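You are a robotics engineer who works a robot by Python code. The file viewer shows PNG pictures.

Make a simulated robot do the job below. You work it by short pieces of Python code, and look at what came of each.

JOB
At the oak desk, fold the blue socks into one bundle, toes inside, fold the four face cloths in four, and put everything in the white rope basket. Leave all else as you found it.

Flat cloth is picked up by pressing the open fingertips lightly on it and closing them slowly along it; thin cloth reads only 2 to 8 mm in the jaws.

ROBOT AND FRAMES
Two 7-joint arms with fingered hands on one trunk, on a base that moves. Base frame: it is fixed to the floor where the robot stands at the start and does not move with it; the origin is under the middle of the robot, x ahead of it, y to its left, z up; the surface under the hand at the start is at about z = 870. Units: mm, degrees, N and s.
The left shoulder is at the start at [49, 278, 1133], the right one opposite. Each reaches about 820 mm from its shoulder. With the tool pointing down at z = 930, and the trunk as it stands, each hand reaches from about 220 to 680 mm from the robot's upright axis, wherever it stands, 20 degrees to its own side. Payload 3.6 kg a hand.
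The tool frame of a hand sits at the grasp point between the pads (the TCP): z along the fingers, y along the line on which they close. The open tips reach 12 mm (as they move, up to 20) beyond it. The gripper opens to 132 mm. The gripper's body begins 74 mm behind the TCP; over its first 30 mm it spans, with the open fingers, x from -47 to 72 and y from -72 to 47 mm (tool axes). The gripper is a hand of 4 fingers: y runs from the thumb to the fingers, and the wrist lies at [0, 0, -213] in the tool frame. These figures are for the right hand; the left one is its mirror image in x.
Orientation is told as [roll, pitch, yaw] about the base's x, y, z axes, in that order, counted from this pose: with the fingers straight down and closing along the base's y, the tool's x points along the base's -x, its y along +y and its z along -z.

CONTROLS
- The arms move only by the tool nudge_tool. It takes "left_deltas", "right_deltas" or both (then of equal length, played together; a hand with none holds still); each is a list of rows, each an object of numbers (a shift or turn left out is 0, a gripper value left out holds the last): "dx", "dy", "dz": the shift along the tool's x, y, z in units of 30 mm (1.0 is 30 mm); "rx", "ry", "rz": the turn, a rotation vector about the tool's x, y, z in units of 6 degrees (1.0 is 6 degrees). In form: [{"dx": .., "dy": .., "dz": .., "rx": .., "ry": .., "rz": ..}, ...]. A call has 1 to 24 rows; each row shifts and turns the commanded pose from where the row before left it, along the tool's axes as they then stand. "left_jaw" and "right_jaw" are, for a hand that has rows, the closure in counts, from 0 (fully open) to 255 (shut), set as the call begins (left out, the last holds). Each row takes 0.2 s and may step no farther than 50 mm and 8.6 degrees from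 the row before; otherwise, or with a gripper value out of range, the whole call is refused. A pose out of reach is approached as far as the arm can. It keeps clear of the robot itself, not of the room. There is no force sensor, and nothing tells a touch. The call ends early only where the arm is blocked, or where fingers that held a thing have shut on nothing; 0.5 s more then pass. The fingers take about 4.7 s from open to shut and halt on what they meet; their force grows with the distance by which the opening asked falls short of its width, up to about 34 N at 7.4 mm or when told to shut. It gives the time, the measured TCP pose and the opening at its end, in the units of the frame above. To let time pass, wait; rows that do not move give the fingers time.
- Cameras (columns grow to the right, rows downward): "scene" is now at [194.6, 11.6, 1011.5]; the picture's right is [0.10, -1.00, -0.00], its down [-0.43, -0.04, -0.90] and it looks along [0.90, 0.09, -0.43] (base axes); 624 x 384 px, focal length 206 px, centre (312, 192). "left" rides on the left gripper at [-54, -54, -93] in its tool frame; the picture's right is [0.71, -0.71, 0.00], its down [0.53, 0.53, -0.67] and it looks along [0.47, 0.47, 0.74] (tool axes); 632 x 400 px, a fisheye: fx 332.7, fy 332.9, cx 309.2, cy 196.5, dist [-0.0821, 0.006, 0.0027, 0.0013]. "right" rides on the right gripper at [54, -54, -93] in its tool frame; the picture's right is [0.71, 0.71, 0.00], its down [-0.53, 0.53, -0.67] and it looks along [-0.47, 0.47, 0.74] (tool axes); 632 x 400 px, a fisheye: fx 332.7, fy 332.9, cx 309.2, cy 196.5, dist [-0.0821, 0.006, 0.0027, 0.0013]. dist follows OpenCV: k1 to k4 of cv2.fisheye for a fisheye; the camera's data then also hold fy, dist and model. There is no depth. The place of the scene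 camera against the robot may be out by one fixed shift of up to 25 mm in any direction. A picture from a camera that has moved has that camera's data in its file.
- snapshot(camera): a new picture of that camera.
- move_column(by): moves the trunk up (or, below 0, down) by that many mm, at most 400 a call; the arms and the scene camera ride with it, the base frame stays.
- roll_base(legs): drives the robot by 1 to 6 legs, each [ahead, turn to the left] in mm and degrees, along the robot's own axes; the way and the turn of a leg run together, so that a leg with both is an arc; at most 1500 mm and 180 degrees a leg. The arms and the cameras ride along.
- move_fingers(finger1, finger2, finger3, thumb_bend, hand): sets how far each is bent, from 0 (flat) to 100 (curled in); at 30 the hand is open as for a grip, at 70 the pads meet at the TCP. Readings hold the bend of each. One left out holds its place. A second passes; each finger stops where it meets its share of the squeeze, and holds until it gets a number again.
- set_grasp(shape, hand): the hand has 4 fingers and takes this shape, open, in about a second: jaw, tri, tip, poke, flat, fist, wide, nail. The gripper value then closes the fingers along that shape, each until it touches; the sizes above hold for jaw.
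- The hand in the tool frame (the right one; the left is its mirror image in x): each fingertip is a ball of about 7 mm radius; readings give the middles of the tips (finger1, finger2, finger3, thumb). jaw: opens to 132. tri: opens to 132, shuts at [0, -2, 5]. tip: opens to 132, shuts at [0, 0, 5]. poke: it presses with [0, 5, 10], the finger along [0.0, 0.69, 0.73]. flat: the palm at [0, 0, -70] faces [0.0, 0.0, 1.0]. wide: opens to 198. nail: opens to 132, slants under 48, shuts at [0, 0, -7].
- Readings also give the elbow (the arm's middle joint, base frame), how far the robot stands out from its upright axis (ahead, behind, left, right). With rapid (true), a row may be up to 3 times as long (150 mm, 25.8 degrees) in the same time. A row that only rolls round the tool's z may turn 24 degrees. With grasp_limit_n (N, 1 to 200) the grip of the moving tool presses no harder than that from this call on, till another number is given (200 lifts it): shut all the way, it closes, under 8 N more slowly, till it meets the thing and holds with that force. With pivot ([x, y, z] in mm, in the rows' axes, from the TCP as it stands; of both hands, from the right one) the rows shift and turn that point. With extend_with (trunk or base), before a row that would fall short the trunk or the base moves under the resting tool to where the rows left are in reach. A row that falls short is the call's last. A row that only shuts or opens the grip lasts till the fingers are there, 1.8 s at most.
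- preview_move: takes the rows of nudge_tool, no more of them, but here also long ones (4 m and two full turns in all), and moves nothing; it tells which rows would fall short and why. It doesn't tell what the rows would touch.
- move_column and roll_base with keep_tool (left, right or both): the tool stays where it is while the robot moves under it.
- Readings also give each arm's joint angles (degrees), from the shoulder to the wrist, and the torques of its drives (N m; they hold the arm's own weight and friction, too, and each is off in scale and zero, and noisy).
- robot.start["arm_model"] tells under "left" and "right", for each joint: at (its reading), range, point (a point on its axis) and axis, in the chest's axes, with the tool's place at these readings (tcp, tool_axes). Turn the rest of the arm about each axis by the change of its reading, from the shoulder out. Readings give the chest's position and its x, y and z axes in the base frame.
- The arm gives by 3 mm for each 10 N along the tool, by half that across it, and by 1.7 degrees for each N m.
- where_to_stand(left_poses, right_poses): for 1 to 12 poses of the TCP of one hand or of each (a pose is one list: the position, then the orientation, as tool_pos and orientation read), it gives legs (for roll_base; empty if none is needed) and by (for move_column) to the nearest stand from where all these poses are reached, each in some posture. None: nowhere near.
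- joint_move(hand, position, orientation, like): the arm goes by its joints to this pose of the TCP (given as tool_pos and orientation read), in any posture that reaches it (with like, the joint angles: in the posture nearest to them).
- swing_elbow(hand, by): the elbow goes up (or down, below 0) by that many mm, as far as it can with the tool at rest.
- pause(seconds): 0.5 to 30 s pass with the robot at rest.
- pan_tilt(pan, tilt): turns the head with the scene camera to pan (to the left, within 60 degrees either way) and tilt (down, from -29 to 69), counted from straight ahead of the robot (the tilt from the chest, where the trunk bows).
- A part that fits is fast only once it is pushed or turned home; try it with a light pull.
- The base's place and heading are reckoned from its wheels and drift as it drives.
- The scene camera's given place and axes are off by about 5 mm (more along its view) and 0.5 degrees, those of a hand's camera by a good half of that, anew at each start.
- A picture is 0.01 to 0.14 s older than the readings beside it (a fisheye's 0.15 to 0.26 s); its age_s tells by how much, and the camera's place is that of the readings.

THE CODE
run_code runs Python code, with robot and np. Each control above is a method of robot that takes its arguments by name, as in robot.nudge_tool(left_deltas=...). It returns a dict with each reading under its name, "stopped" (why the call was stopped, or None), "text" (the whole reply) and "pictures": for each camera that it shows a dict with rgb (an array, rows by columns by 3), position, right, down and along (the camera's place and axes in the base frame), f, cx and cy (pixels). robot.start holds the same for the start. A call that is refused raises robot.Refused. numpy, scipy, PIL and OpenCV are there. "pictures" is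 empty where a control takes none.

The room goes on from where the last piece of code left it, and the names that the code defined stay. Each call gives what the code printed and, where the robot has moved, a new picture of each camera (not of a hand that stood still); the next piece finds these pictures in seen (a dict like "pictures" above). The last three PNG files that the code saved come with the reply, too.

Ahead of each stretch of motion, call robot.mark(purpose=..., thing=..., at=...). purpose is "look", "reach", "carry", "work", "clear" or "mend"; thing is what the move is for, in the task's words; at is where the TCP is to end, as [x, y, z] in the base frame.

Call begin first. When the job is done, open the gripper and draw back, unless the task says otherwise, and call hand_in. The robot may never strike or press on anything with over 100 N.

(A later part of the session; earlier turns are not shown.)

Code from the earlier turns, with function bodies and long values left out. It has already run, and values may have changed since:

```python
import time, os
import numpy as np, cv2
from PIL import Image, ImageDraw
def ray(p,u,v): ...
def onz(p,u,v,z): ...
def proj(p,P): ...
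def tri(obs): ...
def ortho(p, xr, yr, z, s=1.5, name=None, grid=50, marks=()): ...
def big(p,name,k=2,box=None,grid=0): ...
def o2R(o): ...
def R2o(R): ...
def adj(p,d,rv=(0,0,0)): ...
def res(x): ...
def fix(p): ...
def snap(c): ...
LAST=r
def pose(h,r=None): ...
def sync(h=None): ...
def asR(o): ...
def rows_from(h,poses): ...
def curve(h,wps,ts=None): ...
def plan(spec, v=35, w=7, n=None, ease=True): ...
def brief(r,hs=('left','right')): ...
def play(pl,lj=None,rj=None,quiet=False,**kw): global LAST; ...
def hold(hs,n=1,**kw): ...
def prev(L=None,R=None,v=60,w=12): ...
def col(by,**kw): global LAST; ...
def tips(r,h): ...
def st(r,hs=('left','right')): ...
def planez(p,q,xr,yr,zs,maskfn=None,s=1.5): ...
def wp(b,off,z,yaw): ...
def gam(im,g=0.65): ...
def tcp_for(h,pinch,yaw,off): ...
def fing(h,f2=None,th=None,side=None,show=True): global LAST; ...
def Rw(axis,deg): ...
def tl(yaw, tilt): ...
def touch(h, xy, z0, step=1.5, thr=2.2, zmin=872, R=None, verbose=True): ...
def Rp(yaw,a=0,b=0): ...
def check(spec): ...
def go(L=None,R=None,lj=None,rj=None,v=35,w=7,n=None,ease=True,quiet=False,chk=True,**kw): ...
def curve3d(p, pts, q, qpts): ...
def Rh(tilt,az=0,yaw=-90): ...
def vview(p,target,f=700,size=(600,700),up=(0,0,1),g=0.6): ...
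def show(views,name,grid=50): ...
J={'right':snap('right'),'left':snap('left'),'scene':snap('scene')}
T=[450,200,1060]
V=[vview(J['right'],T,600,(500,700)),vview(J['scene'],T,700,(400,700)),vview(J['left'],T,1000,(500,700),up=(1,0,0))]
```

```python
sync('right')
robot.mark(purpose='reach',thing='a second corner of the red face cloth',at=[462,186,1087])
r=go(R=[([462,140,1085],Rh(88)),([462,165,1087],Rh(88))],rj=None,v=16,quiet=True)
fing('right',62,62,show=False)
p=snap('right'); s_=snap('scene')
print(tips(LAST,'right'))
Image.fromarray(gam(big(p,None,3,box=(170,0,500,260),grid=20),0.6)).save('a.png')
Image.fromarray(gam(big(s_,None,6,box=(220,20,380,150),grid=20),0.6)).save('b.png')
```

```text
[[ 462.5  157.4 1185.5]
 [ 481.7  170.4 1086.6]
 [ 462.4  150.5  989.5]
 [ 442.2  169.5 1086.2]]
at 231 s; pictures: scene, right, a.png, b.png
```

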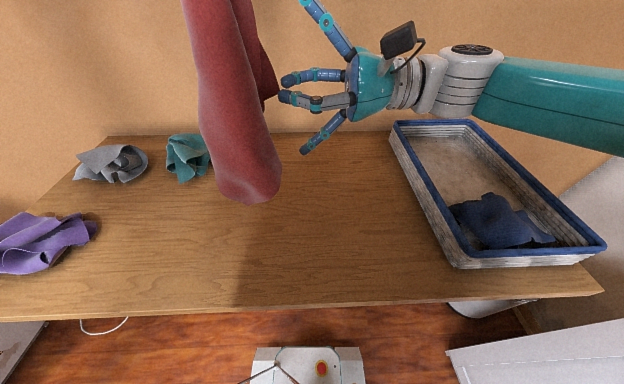

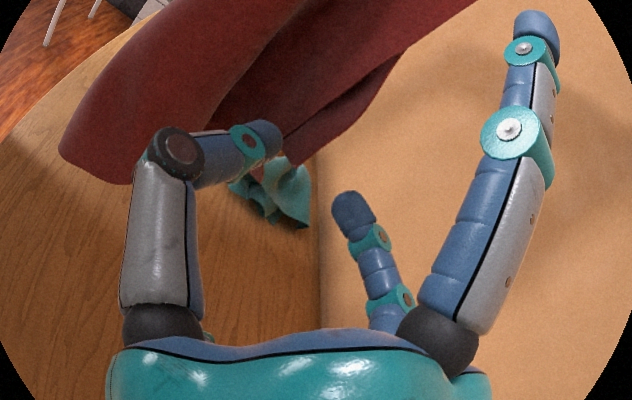

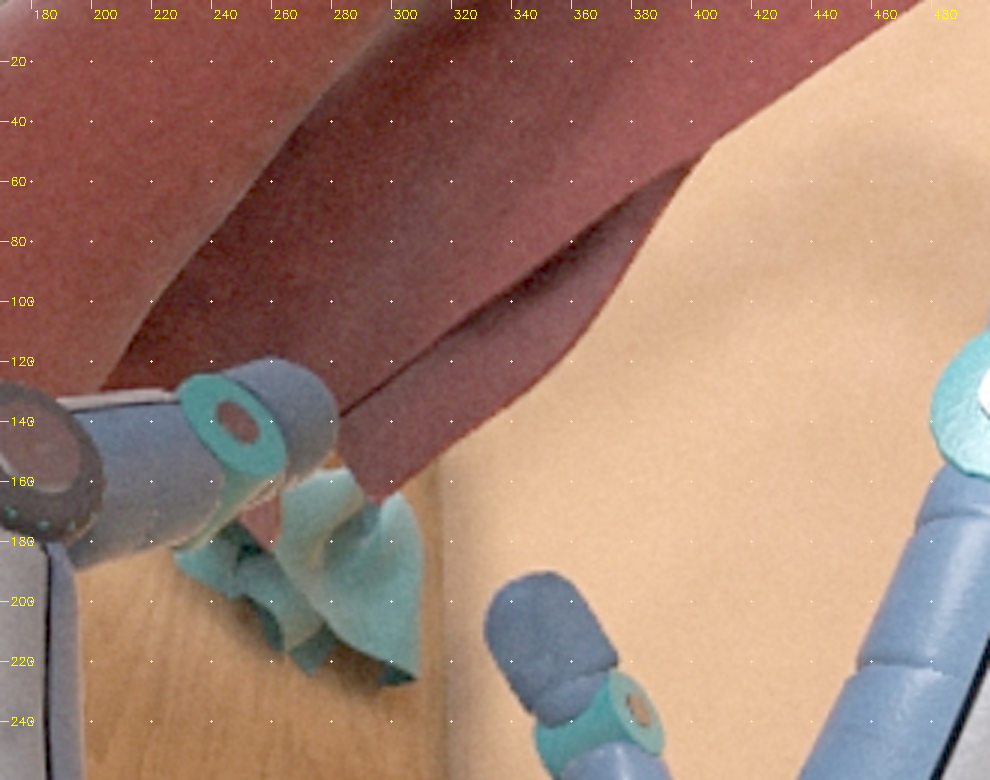

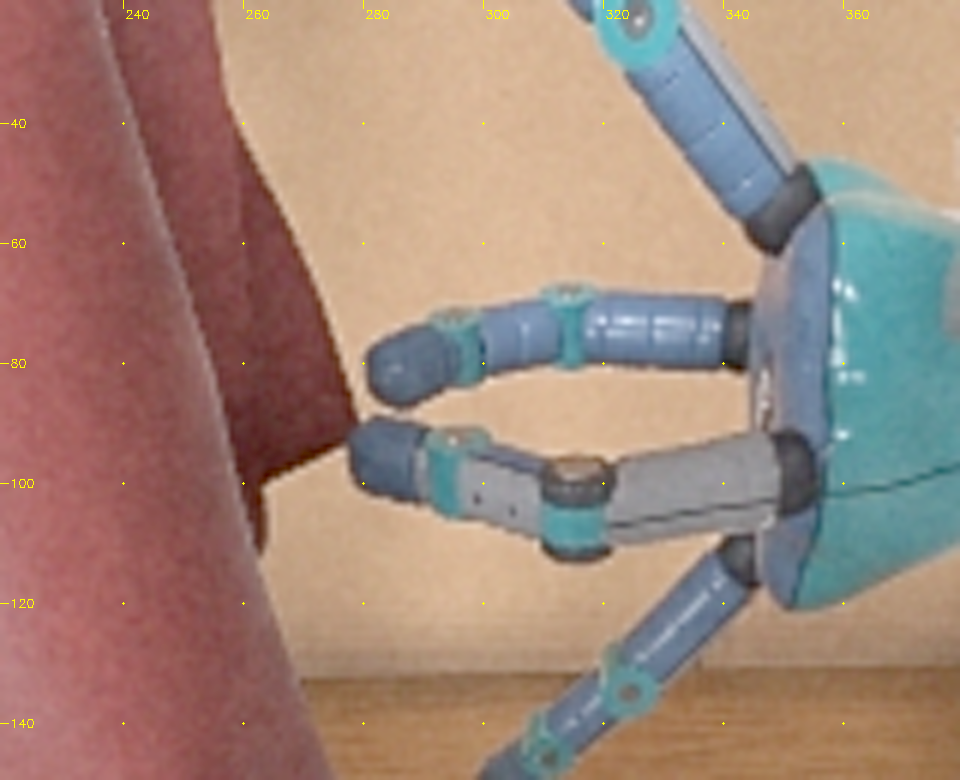

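```python
print(tri([(p,293,168),(V[0],299,319)]),tri([(p,293,168),(s_,281,91)]))
r=go(R=[([464,186,1089],Rh(88))],v=10,quiet=True)
robot.mark(purpose='work',thing='clamp the second corner of the red face cloth',at=[464,186,1089])
fing('right',76,76)
Image.fromarray(gam(big(snap('right'),None,3,box=(170,0,500,260),grid=20),0.6)).save('a.png')
```

```text
(array([ 462.5,  181.3, 1076.9]), [0.5, 0.5]) (array([ 459. ,  174.9, 1081.9]), [1.1, 1.1])
t 233.0 right open 84.3 bend [0.0, 70.0, 0.0, 72.0] tips [[98.3, -0.2, -11.1], [0.7, 7.3, 5.1], [-97.9, -0.1, -11.2], [0.3, -2.6, 3.0]] pos [465.0, 185.9, 1089.1] None
at 234 s; pictures: scene, right, a.png
```

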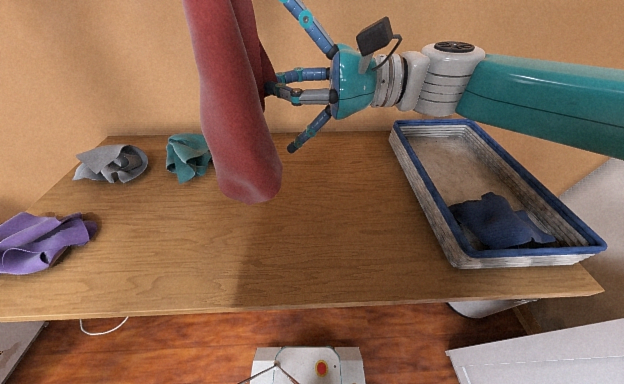

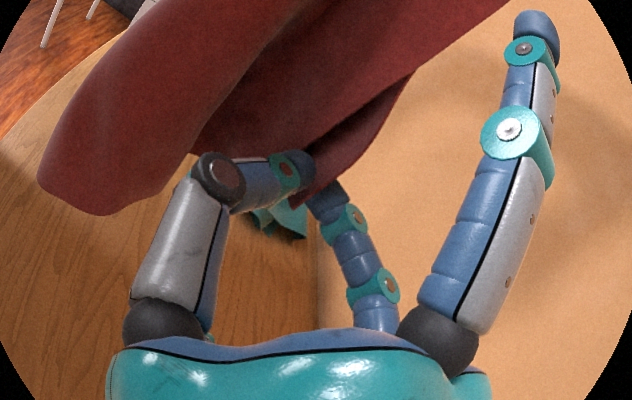

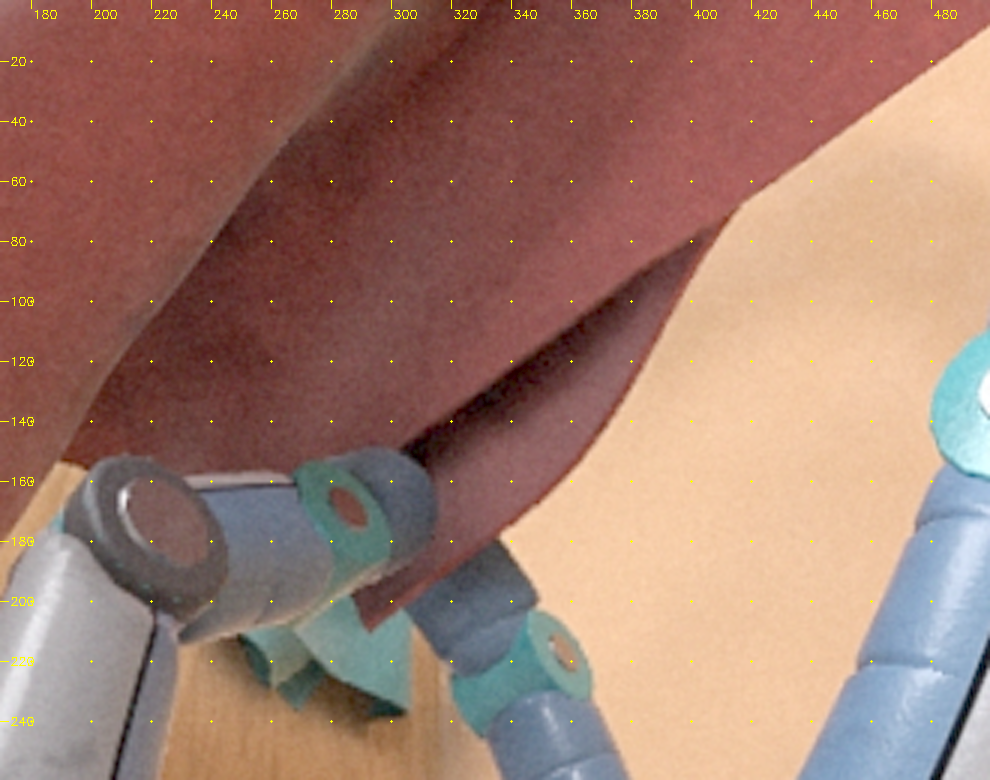

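```python
sync()
robot.mark(purpose='work',thing='spread the red face cloth between the hands',at=[440,62,1160])
r=go(L=[([440,235,1255],Rp(40)),([440,240,1215],Rp(43)),([440,245,1165],Rp(45))],R=[([460,130,1110],Rh(62)),([450,80,1135],Rh(37)),([440,62,1160],Rh(12))],v=18,w=6)
time.sleep(1.5)
J={'right':snap('right'),'left':snap('left'),'scene':snap('scene')}
V=[vview(J['scene'],[440,150,1040],600,(800,700))]
show(V,'a.png')
```

```text
t=237.7 stopped=None
 left pos [ 439.3  243.7 1164.6] ori [-0.1  0.5 44.7] open 84.3 | cmd-meas [0.7 1.3 0.4] | q [ 82.  39. -68. 106. -90.  92.  37.]
 right pos [ 439.2   62.1 1159.4] ori [  0.3  12.  -90.1] open 84.3 | cmd-meas [ 0.8 -0.1  0.6] | q [100.  49. -94. 110. 104. -59.  76.]
at 239 s; pictures: scene, right, left, a.png
```

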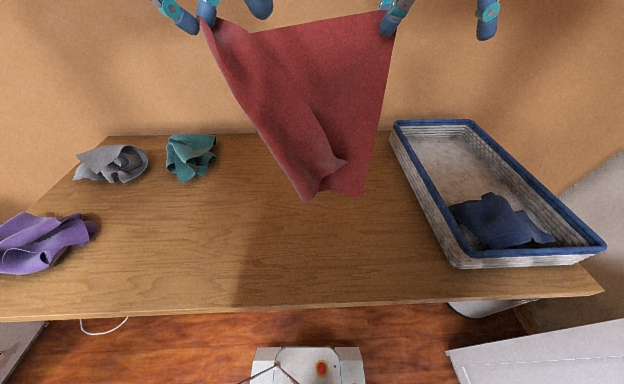

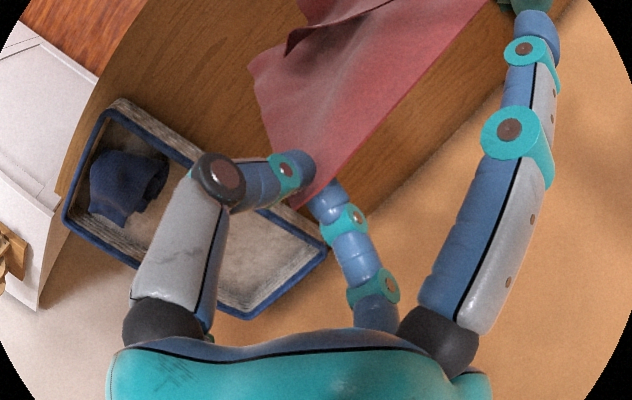

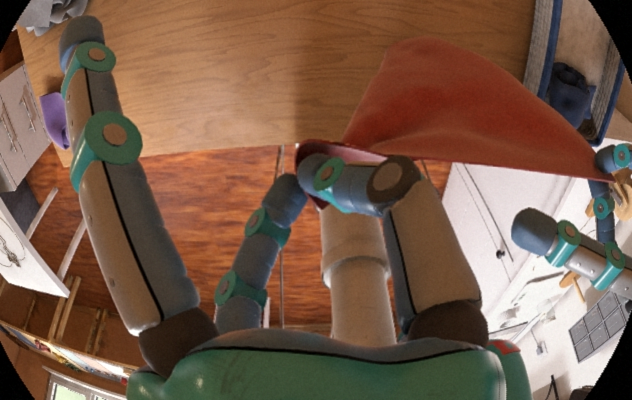

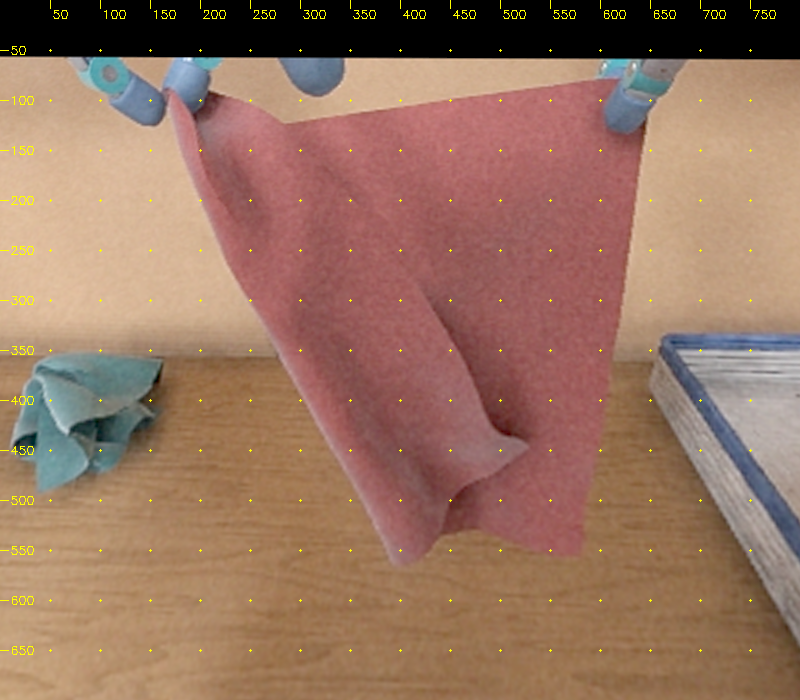

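```python
r=go(L=[([440,252,1165],Rp(-35))],v=18,w=7,quiet=True)
time.sleep(1.5)
J={'right':snap('right'),'left':snap('left'),'scene':snap('scene')}
V=[vview(J['scene'],[440,150,1040],600,(700,700)),vview(J['left'],[440,215,1100],450,(700,700),up=(1,0,0))]
show(V,'a.png')
```

```text
at 245 s; pictures: scene, left, a.png
```

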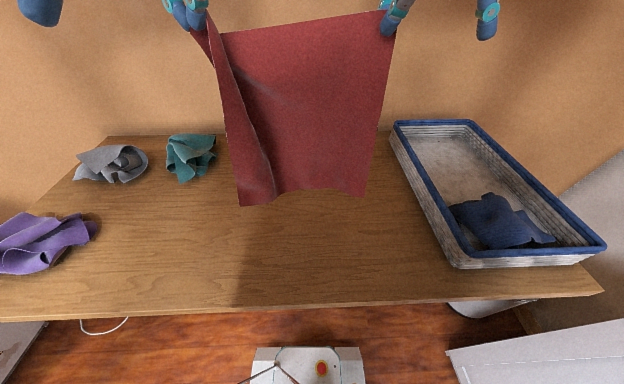

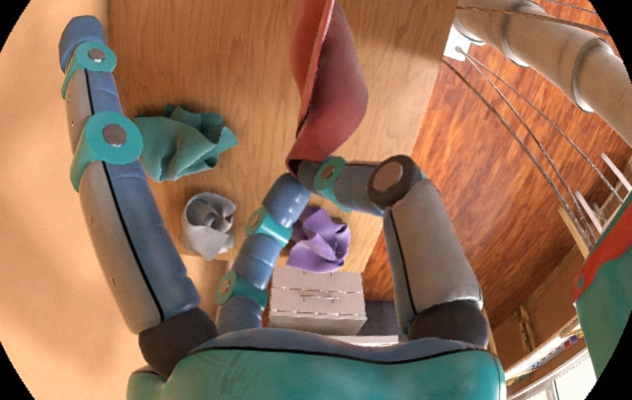

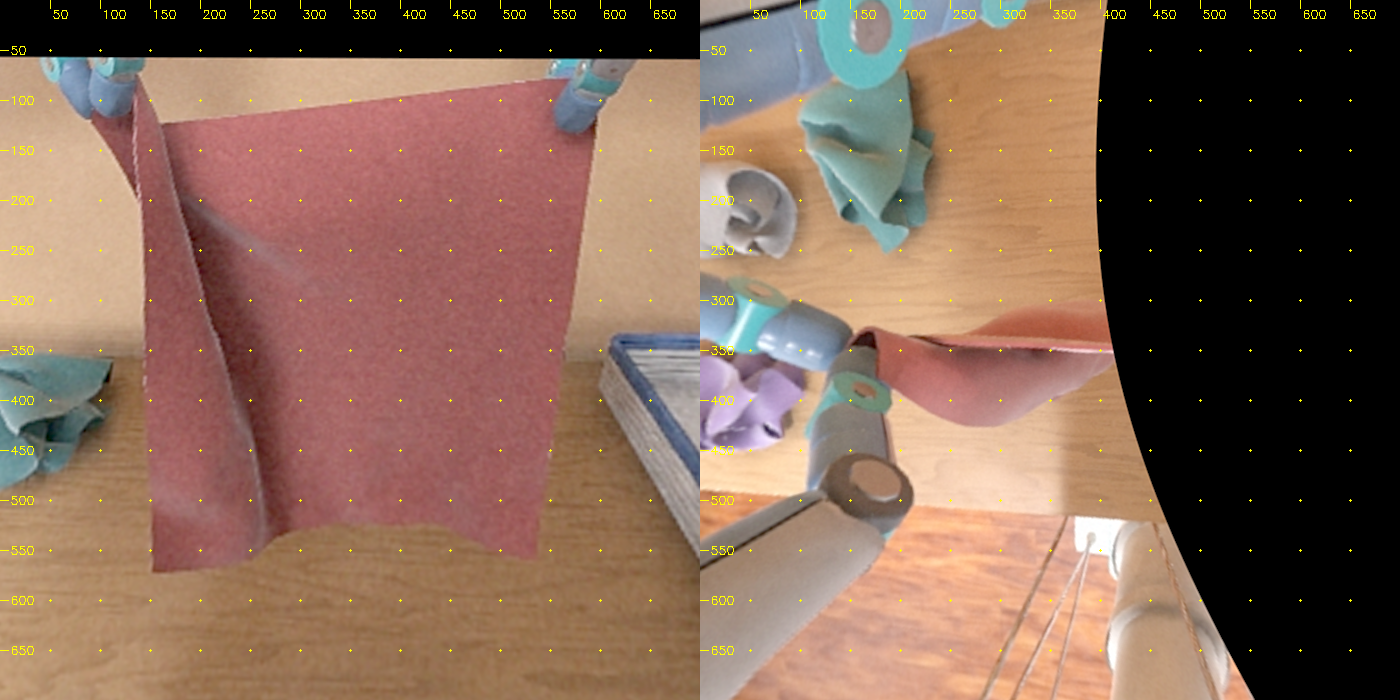

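```python
def Lh(tilt,az=0,yaw=-90): return Rw([0,0,1],az)@Rw([1,0,0],-tilt)@o2R([0,0,yaw])
sync()
robot.mark(purpose='work',thing='take the left corner of the red face cloth flat',at=[440,200,1050])
r=go(L=[([440,255,1160],Lh(10,0,-40)),([440,235,1120],Lh(35,0,-55))],R=[([440,80,1215],Rh(10)),([440,100,1255],Rh(10))],v=18,quiet=True)
fing('left',58,58,show=False)
r=go(L=[([440,270,1100],Lh(55,0,-70)),([440,290,1050],Lh(85))],v=22,w=8,quiet=True)
time.sleep(1.5)
J={'right':snap('right'),'left':snap('left'),'scene':snap('scene')}
T=[440,130,1050]
V=[vview(J['left'],T,550,(450,700)),vview(J['scene'],T,600,(500,700)),vview(J['right'],T,700,(450,700),up=(1,0,0))]
show(V,'a.png')
```

```text
at 254 s; pictures: scene, right, left, a.png
```

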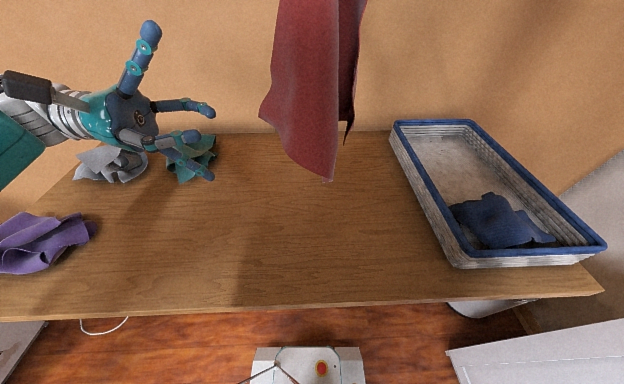

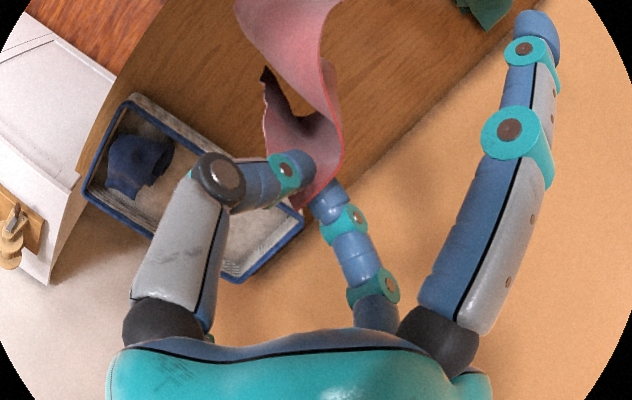

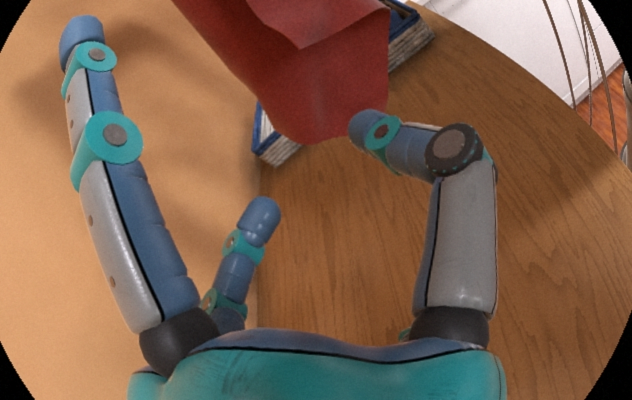

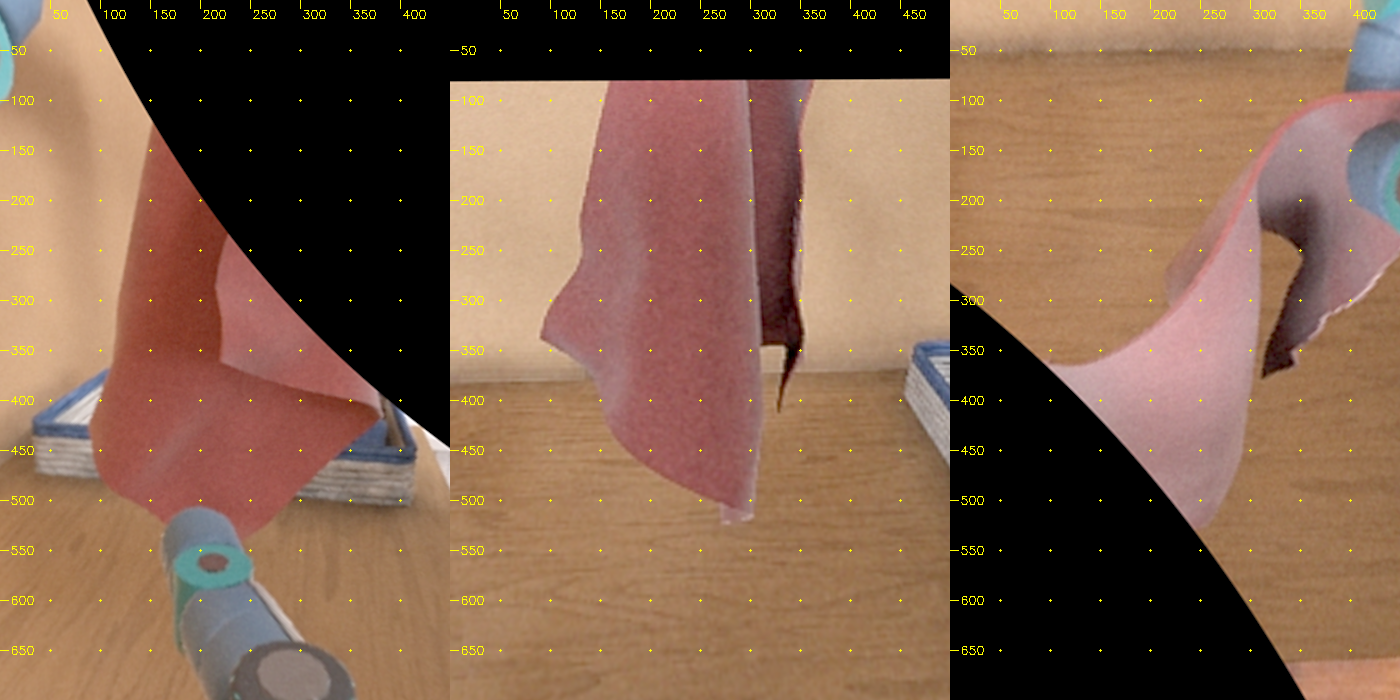

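```python
print('corner',tri([(V[1],90,337),(V[0],221,362)]))
print('upper');eu=curve3d(V[1],[(105,300),(130,262),(131,225)],V[0],[(221,362),(220,320),(215,285),(222,245),(228,232)])
print('lower');el=curve3d(V[1],[(115,352),(140,375),(152,405)],V[0],[(221,362),(260,378),(310,392),(375,405)])
print(pose('right')[0],pose('left')[0])
```

```text
corner (array([ 426.1,  203.2, 1064.9]), [0.8, 0.8])
upper
  (105, 300) (array([ 428.8,  194.7, 1082.9]), [0.1, 0.1])
  (130, 262) (array([ 430.2,  182.1, 1100.2]), [0.0, 0.0])
  (131, 225) (array([ 429.9,  180.1, 1111.1]), [5.4, 5.4])
lower
  (115, 352) (array([ 423.4,  192. , 1059.4]), [0.0, 0.0])
  (140, 375) (array([ 414.8,  180.1, 1052.2]), [0.0, 0.0])
  (152, 405) (array([ 399.5,  173.4, 1046.5]), [0.0, 0.0])
[ 440.3  100.7 1255.1] [ 439.4  289.7 1050.3]
at 254 s; pictures: none, as the robot has not moved
```

```python
sync('left')
robot.mark(purpose='reach',thing='the left corner of the red face cloth',at=[424,196,1072])
r=go(L=[([427,250,1080],Lh(76)),([425,222,1078],Lh(75))],v=18,quiet=True)
p=snap('left'); s_=snap('scene')
print(tips(LAST,'left'))
Image.fromarray(np.hstack([gam(big(p,None,3,box=(200,40,440,260),grid=20),0.6),gam(big(s_,None,6,box=(200,60,310,170),grid=20),0.6)])).save('a.png')
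```

```text
[[ 424.4  207.7 1174.9]
 [ 453.1  216.7 1076.9]
 [ 425.1  258.8  985.3]
 [ 397.8  216.6 1076.1]]
at 256 s; pictures: scene, left, a.png
```

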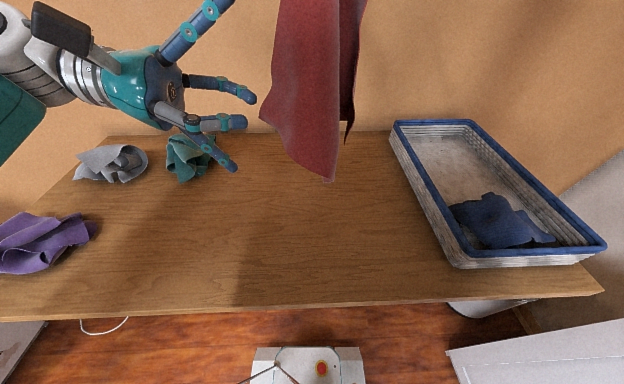

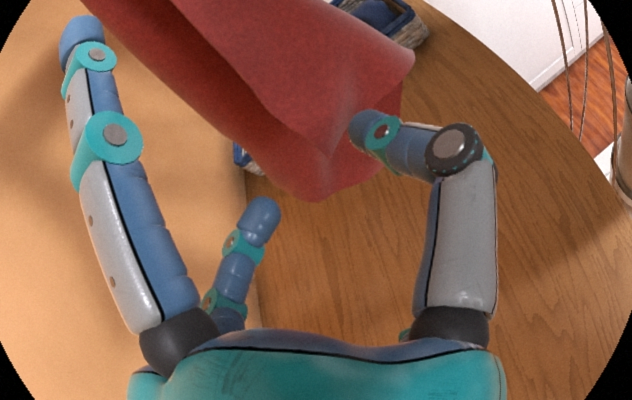

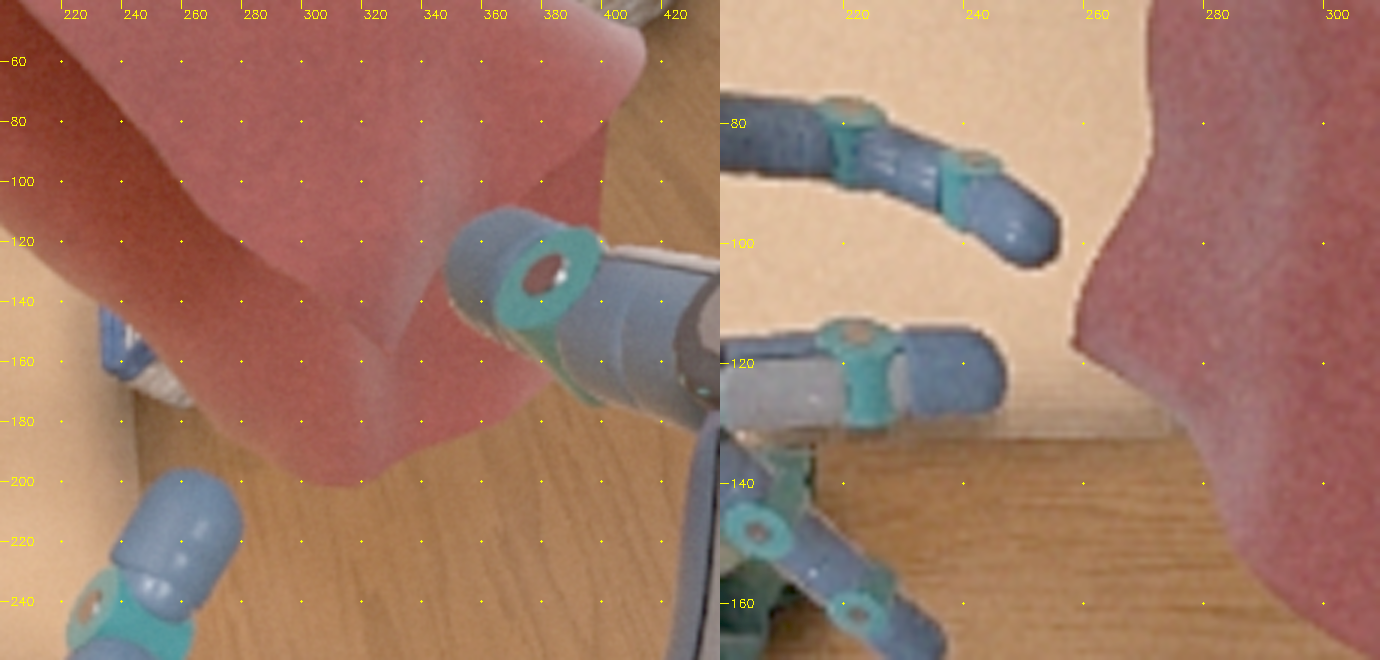

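```python
print(tri([(p,330,158),(V[0],221,362)]),tri([(p,330,158),(s_,258,117)]))
print(proj(s_,tips(LAST,'left')))
r=go(L=[([423,189,1072],Lh(75))],v=12,quiet=True)
robot.mark(purpose='work',thing='clamp the left corner of the red face cloth',at=[423,189,1072])
fing('left',76,76)
Image.fromarray(gam(big(snap('left'),None,3,box=(170,40,500,280),grid=20),0.6)).save('a.png')
```

```text
(array([ 424.5,  203.2, 1063.6]), [1.4, 1.4]) (array([ 423.6,  203.1, 1064.5]), [1.3, 1.3])
[[226.6  -4.2]
 [249.   97.4]
 [231.5 165.4]
 [239.5 120.2]]
t 258.0 left open 84.5 bend [0.0, 69.0, 0.0, 68.0] tips [[-97.6, -0.6, -11.0], [-0.3, 8.6, 5.1], [98.7, -0.1, -12.0], [-0.3, -4.2, 2.5]] pos [423.4, 189.5, 1072.2] None
at 258 s; pictures: scene, left, a.png
```

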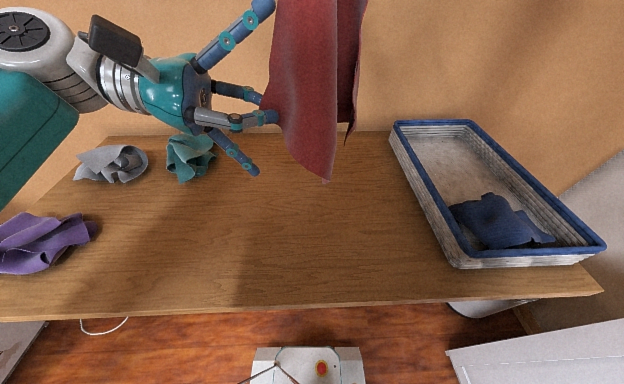

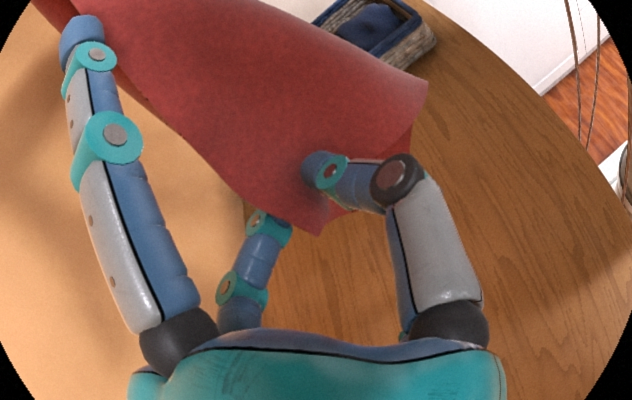

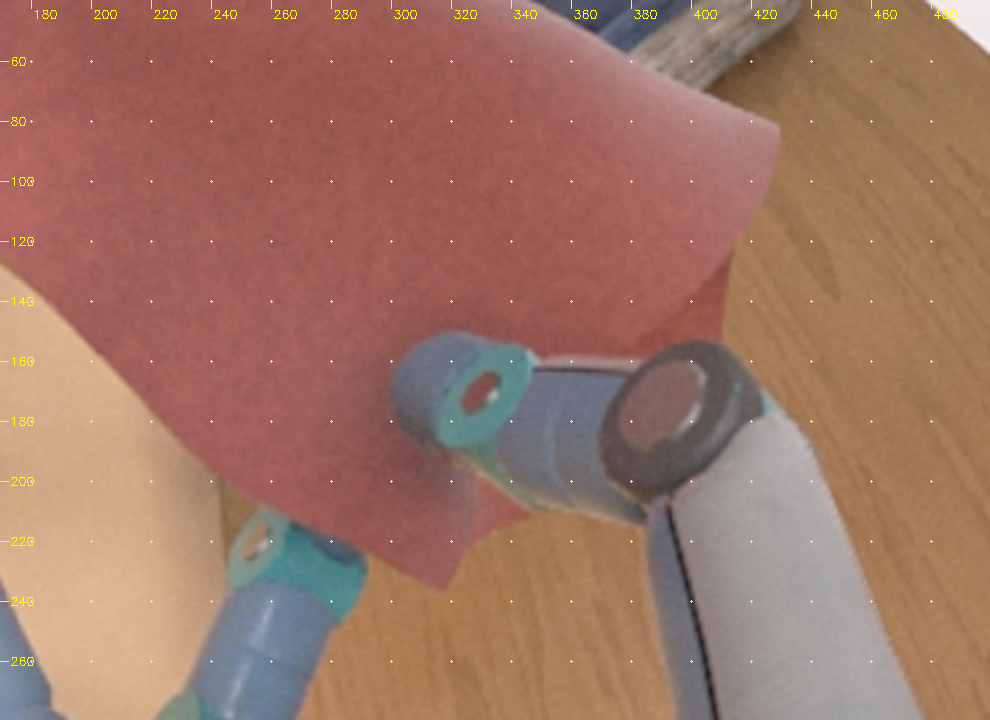

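```python
sync()
robot.mark(purpose='work',thing='spread the red face cloth between the hands',at=[410,255,1160])
r=go(L=[([420,225,1090],Lh(55)),([415,252,1125],Lh(30)),([410,255,1162],Lh(14))],R=[([432,85,1232],Rh(10)),([420,62,1195],Rh(10)),([410,47,1160],Rh(10))],v=18,w=6)
time.sleep(1.5)
J={'right':snap('right'),'left':snap('left'),'scene':snap('scene')}
V=[vview(J['scene'],[410,150,1040],560,(800,700))]
show(V,'a.png')
```

```text
t=262.3 stopped=None
 left pos [ 411.   255.  1161.9] ori [ -0.4 -14.1 -90. ] open 84.5 | cmd-meas [-1.   0.   0.1] | q [  57.   36.  -41.  117. -101.  104. -100.]
 right pos [ 410.1   46.5 1160.5] ori [  0.    9.8 -90.1] open 84.8 | cmd-meas [-0.1  0.5 -0.5] | q [102.  52. -96. 117. 103. -60.  81.]
at 263 s; pictures: scene, right, left, a.png
```

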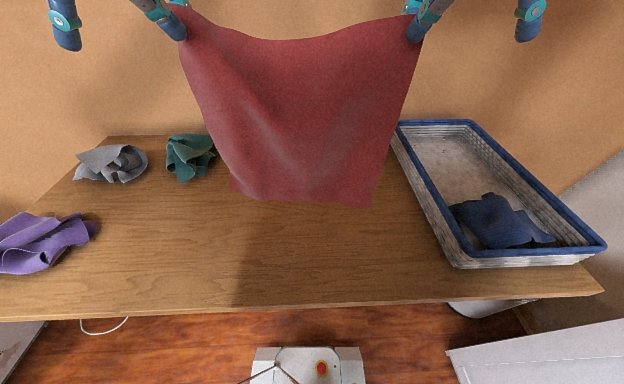

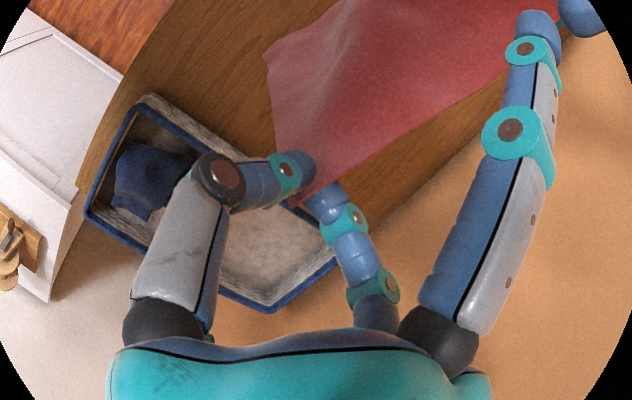

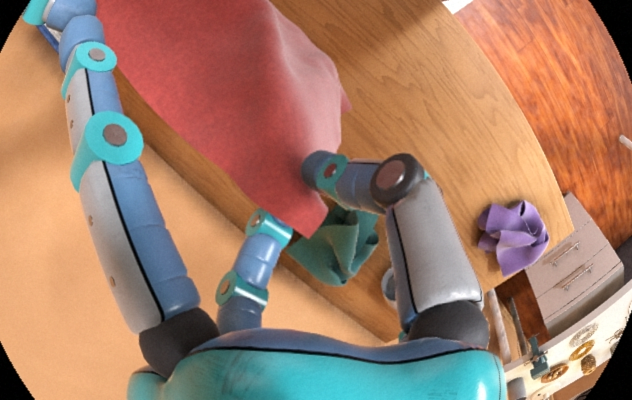

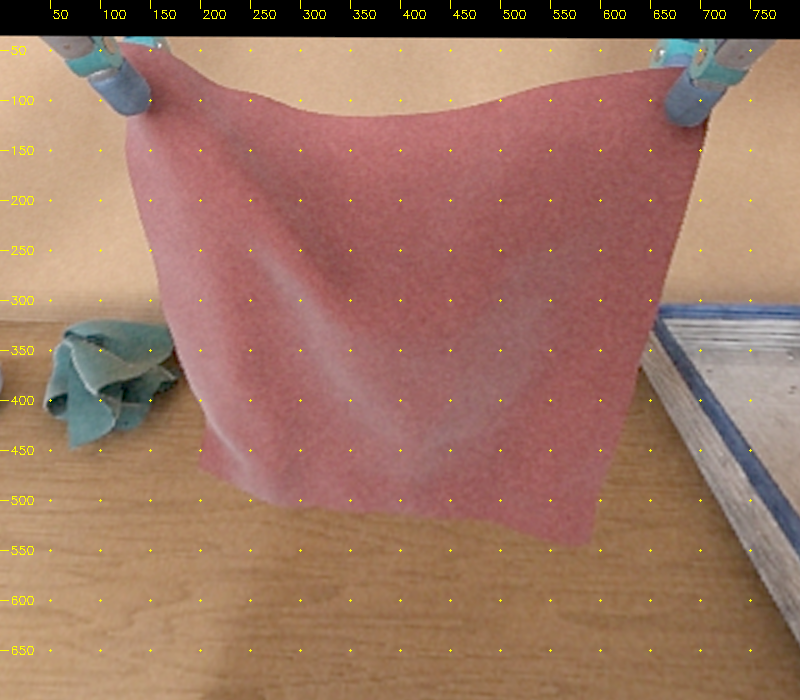

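```python
BR=tri([(J['scene'],371,208),(J['right'],262,57)]); BL=tri([(J['scene'],228,186),(J['left'],353,112)]); print(BR,BL)
def onx(p,u,v,x):
    d=ray(p,u,v); o=np.array(p['position']); return o+d*(x-o[0])/d[0]
print('top R corner',onx(J['right'],294,210,412),'top L corner',onx(J['left'],318,237,413))
print(tips(LAST,'left')[[1,3]],tips(LAST,'right')[[1,3]])
```

```text
(array([394.2,  35. , 917.6]), [0.5, 0.5]) (array([437.7, 288. , 924.8]), [2.1, 2.1])
top R corner [ 412.    35.9 1162.9] top L corner [ 413.   264.3 1181.4]
[[ 419.6  253.5 1157. ]
 [ 406.8  254.1 1159.6]] [[ 417.4   48.  1155.6]
 [ 407.5   47.3 1157.6]]
at 263 s; pictures: none, as the robot has not moved
```

```python
def RH(t=10,pitch=0): return Rw([0,1,0],-pitch)@Rh(t)      # pitch>0: fingers point away from the robot
def LH(t=10,pitch=0): return Rw([0,1,0],-pitch)@Lh(t)
def both(path,yl,yr,dzl=-12,tl=10,tr=8,**kw):
    L=[([x+2,yl,z+dzl],LH(tl,pt)) for x,z,pt in path]; R=[([x,yr,z],RH(tr,pt)) for x,z,pt in path]
    return go(L=L,R=R,**kw)
robot.mark(purpose='work',thing='lay the lower half of the red face cloth on the desk',at=[548,262,980])
r=both([(385,1150,0),(395,1122,0),(430,1092,4),(490,1040,10),(552,990,15)],262,34,v=18)
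time.sleep(0.5)
P=snap('scene'); Image.fromarray(gam(ortho(P,(300,620),(-30,330),871,3,None,grid=20),0.7)).save('a.png')
```

```text
t=267.0 stopped=None
 left pos [553.2 261.6 976.6] ori [ 15.1  -9.5 -92.7] open 84.5 | cmd-meas [0.8 0.4 1.4] | q [  54.   32.  -63.   85. -126.   70. -120.]
 right pos [551.6  32.9 990.1] ori [ 15.2   7.5 -87.7] open 84.8 | cmd-meas [ 0.4  1.1 -0.1] | q [  85.   36. -106.   87.   78.  -44.   75.]
at 267 s; pictures: scene, right, left, a.png
```

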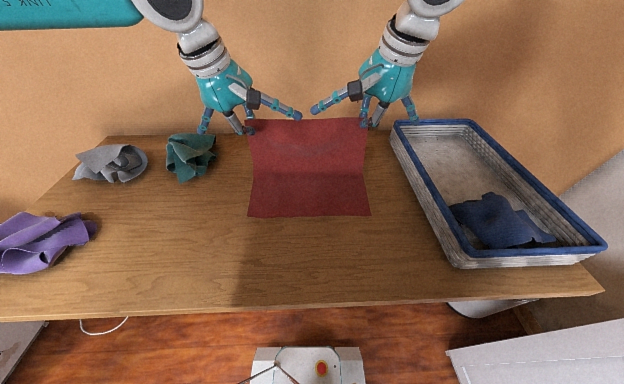

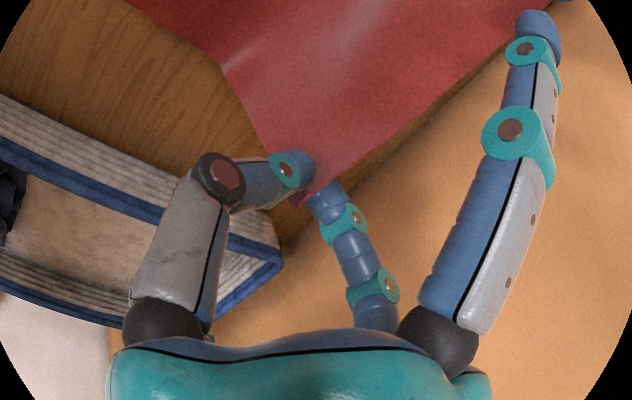

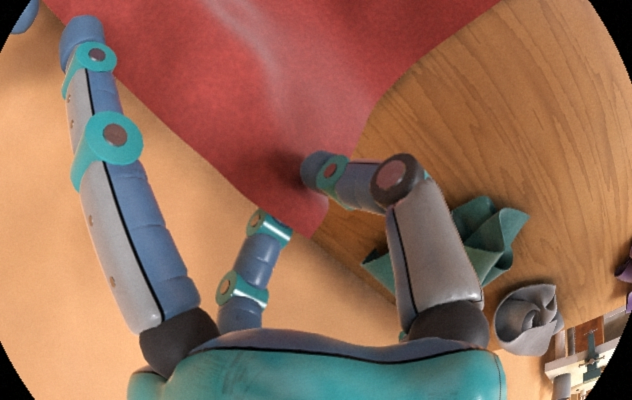

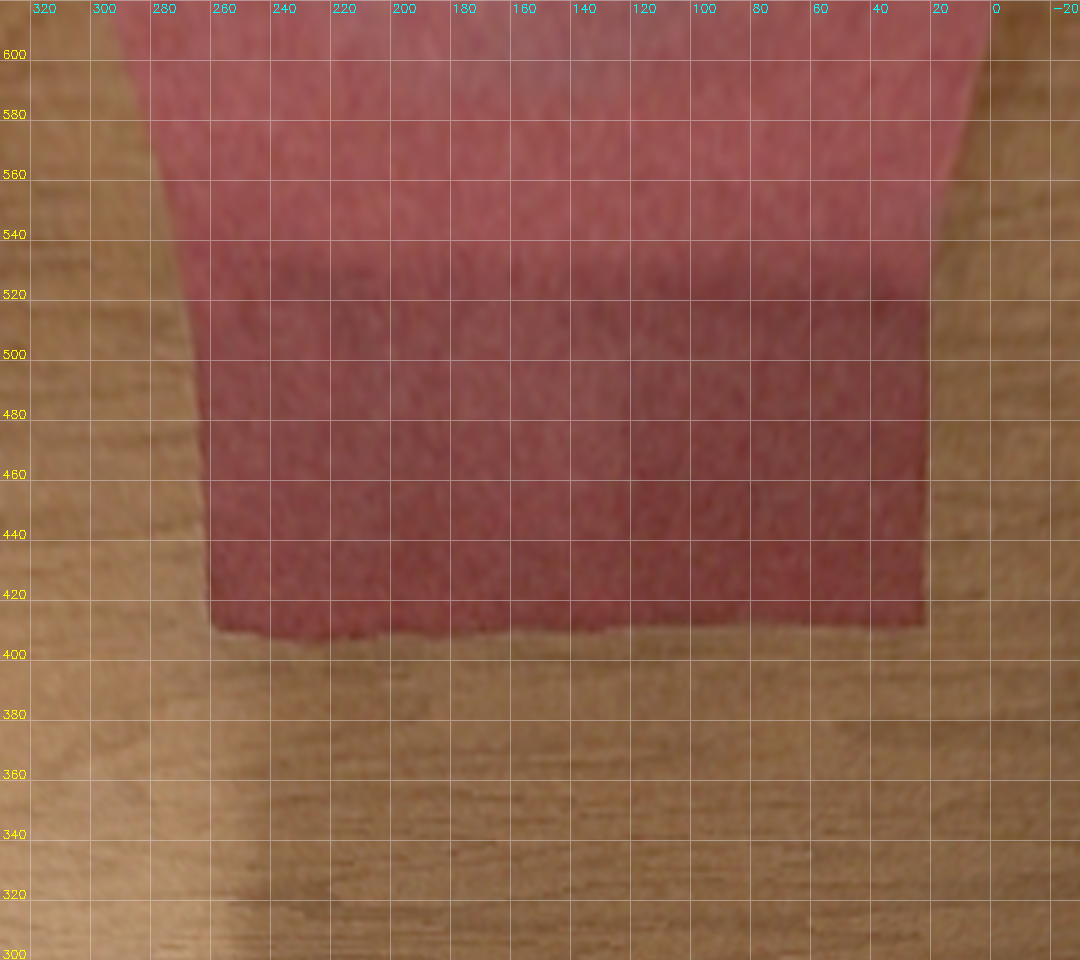

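```python
sync()
robot.mark(purpose='work',thing='fold the red face cloth in half',at=[443,262,895])
path=[(528,978,20),(482,950,30),(445,916,38),(426,893,42)]
L=[([x+dx,261,z+dz],LH(t,pt)) for (x,z,pt),dx,dz,t in zip(path,[6,12,16,17],[-11,-6,-1,3],[8,6,4,3])]
Rr=[([x,33,z],RH(t,pt)) for (x,z,pt),t in zip(path,[7,5,4,3])]
prev(L=L,R=Rr)
r=go(L=L,R=Rr,v=14)
P=snap('scene'); Image.fromarray(gam(big(P,None,5,box=(200,130,430,260)),0.7)).save('a.png')
```

```text
every row is in reach
left fingertips at the last pose, as now bent (base frame): [[432.0, 164.0, 909.0], [453.0, 261.0, 899.0], [439.0, 360.0, 902.0], [442.0, 261.0, 892.0]]
right fingertips at the last pose, as now bent (base frame): [[415.0, 132.0, 906.0], [434.0, 34.0, 895.0], [422.0, -65.0, 898.0], [426.0, 34.0, 889.0]]
t=270.6 stopped=None
 left pos [443.5 261.2 896.8] ori [ 41.6  -2.5 -92.2] open 84.3 | cmd-meas [-0.5 -0.2 -0.8] | q [  80.   17. -131.  104. -164.   68.  -33.]
 right pos [426.5  33.8 893. ] ori [ 42.    2.3 -88.2] open 84.8 | cmd-meas [-0.5 -0.8  0. ] | q [  64.   27. -115.  107.    7.  -75.  128.]
at 271 s; pictures: scene, right, left, a.png
```

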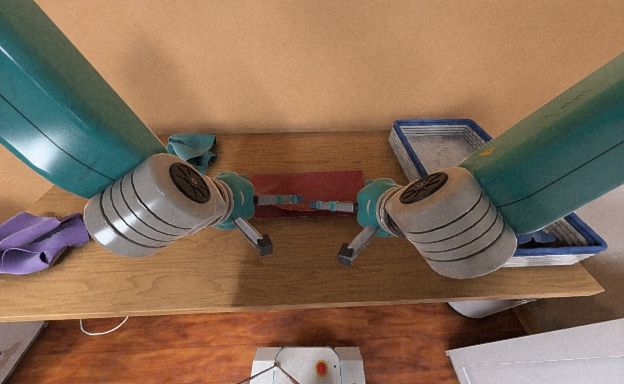

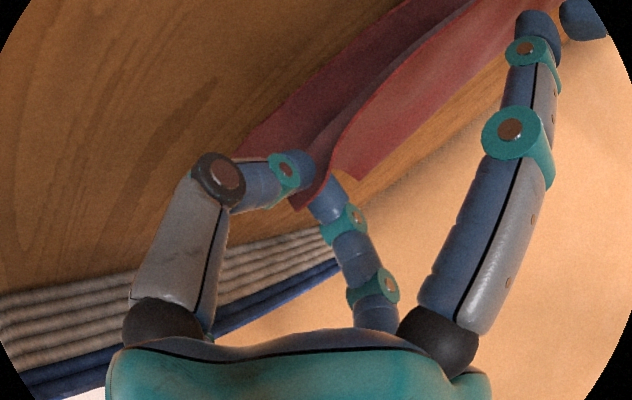

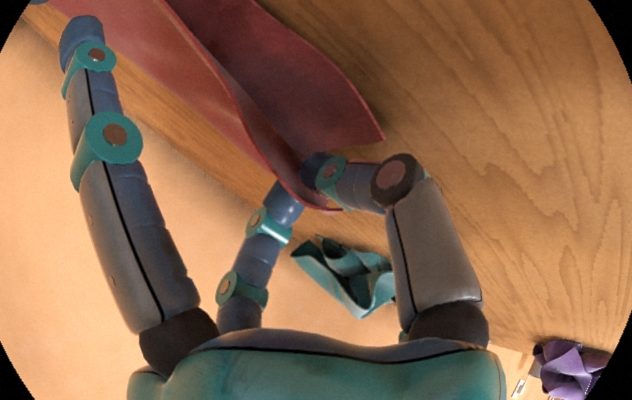

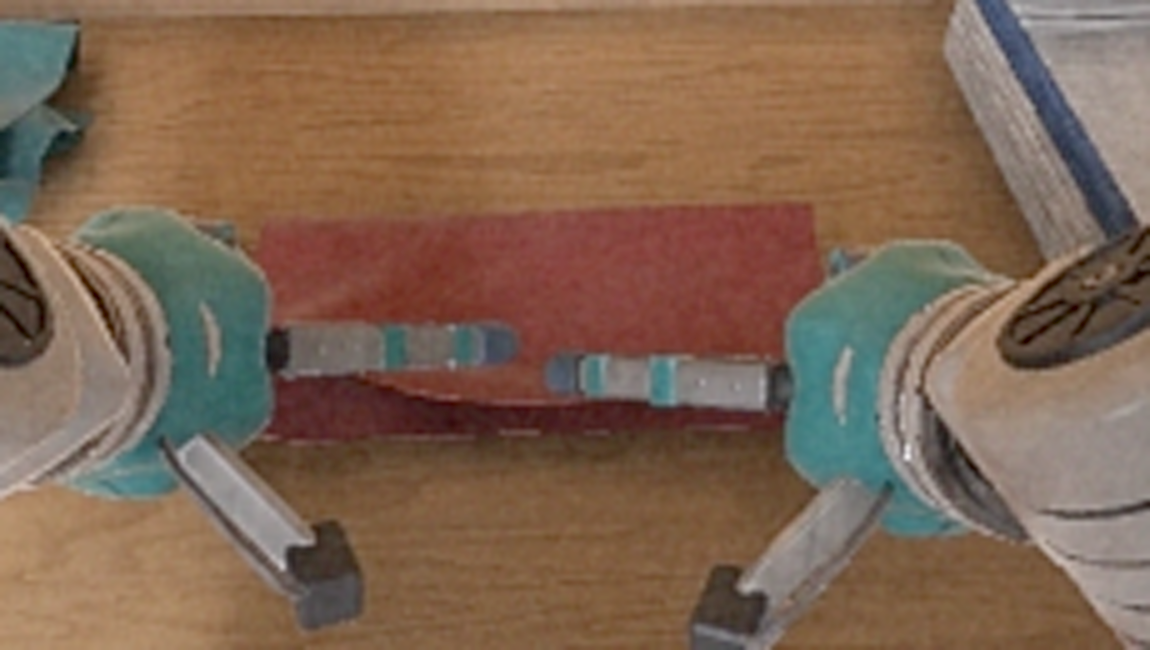

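```python
robot.mark(purpose='clear',thing='the red face cloth, folded in half',at=[400,340,1030])
fing('left',57,66,show=False); fing('right',57,66,show=False)
r=go(L=[([415,263,903],LH(3,42)),([392,270,935],LH(4,32)),([410,330,1010],Rp(-80))],R=[([400,32,899],RH(3,42)),([378,28,932],RH(4,32)),([400,20,1010],Rp(-70))],v=22,quiet=True)
P=snap('scene'); Image.fromarray(gam(ortho(P,(360,580),(-20,300),874,3.5,None,grid=20),0.7)).save('a.png')
```

```text
at 276 s; pictures: scene, right, left, a.png
```

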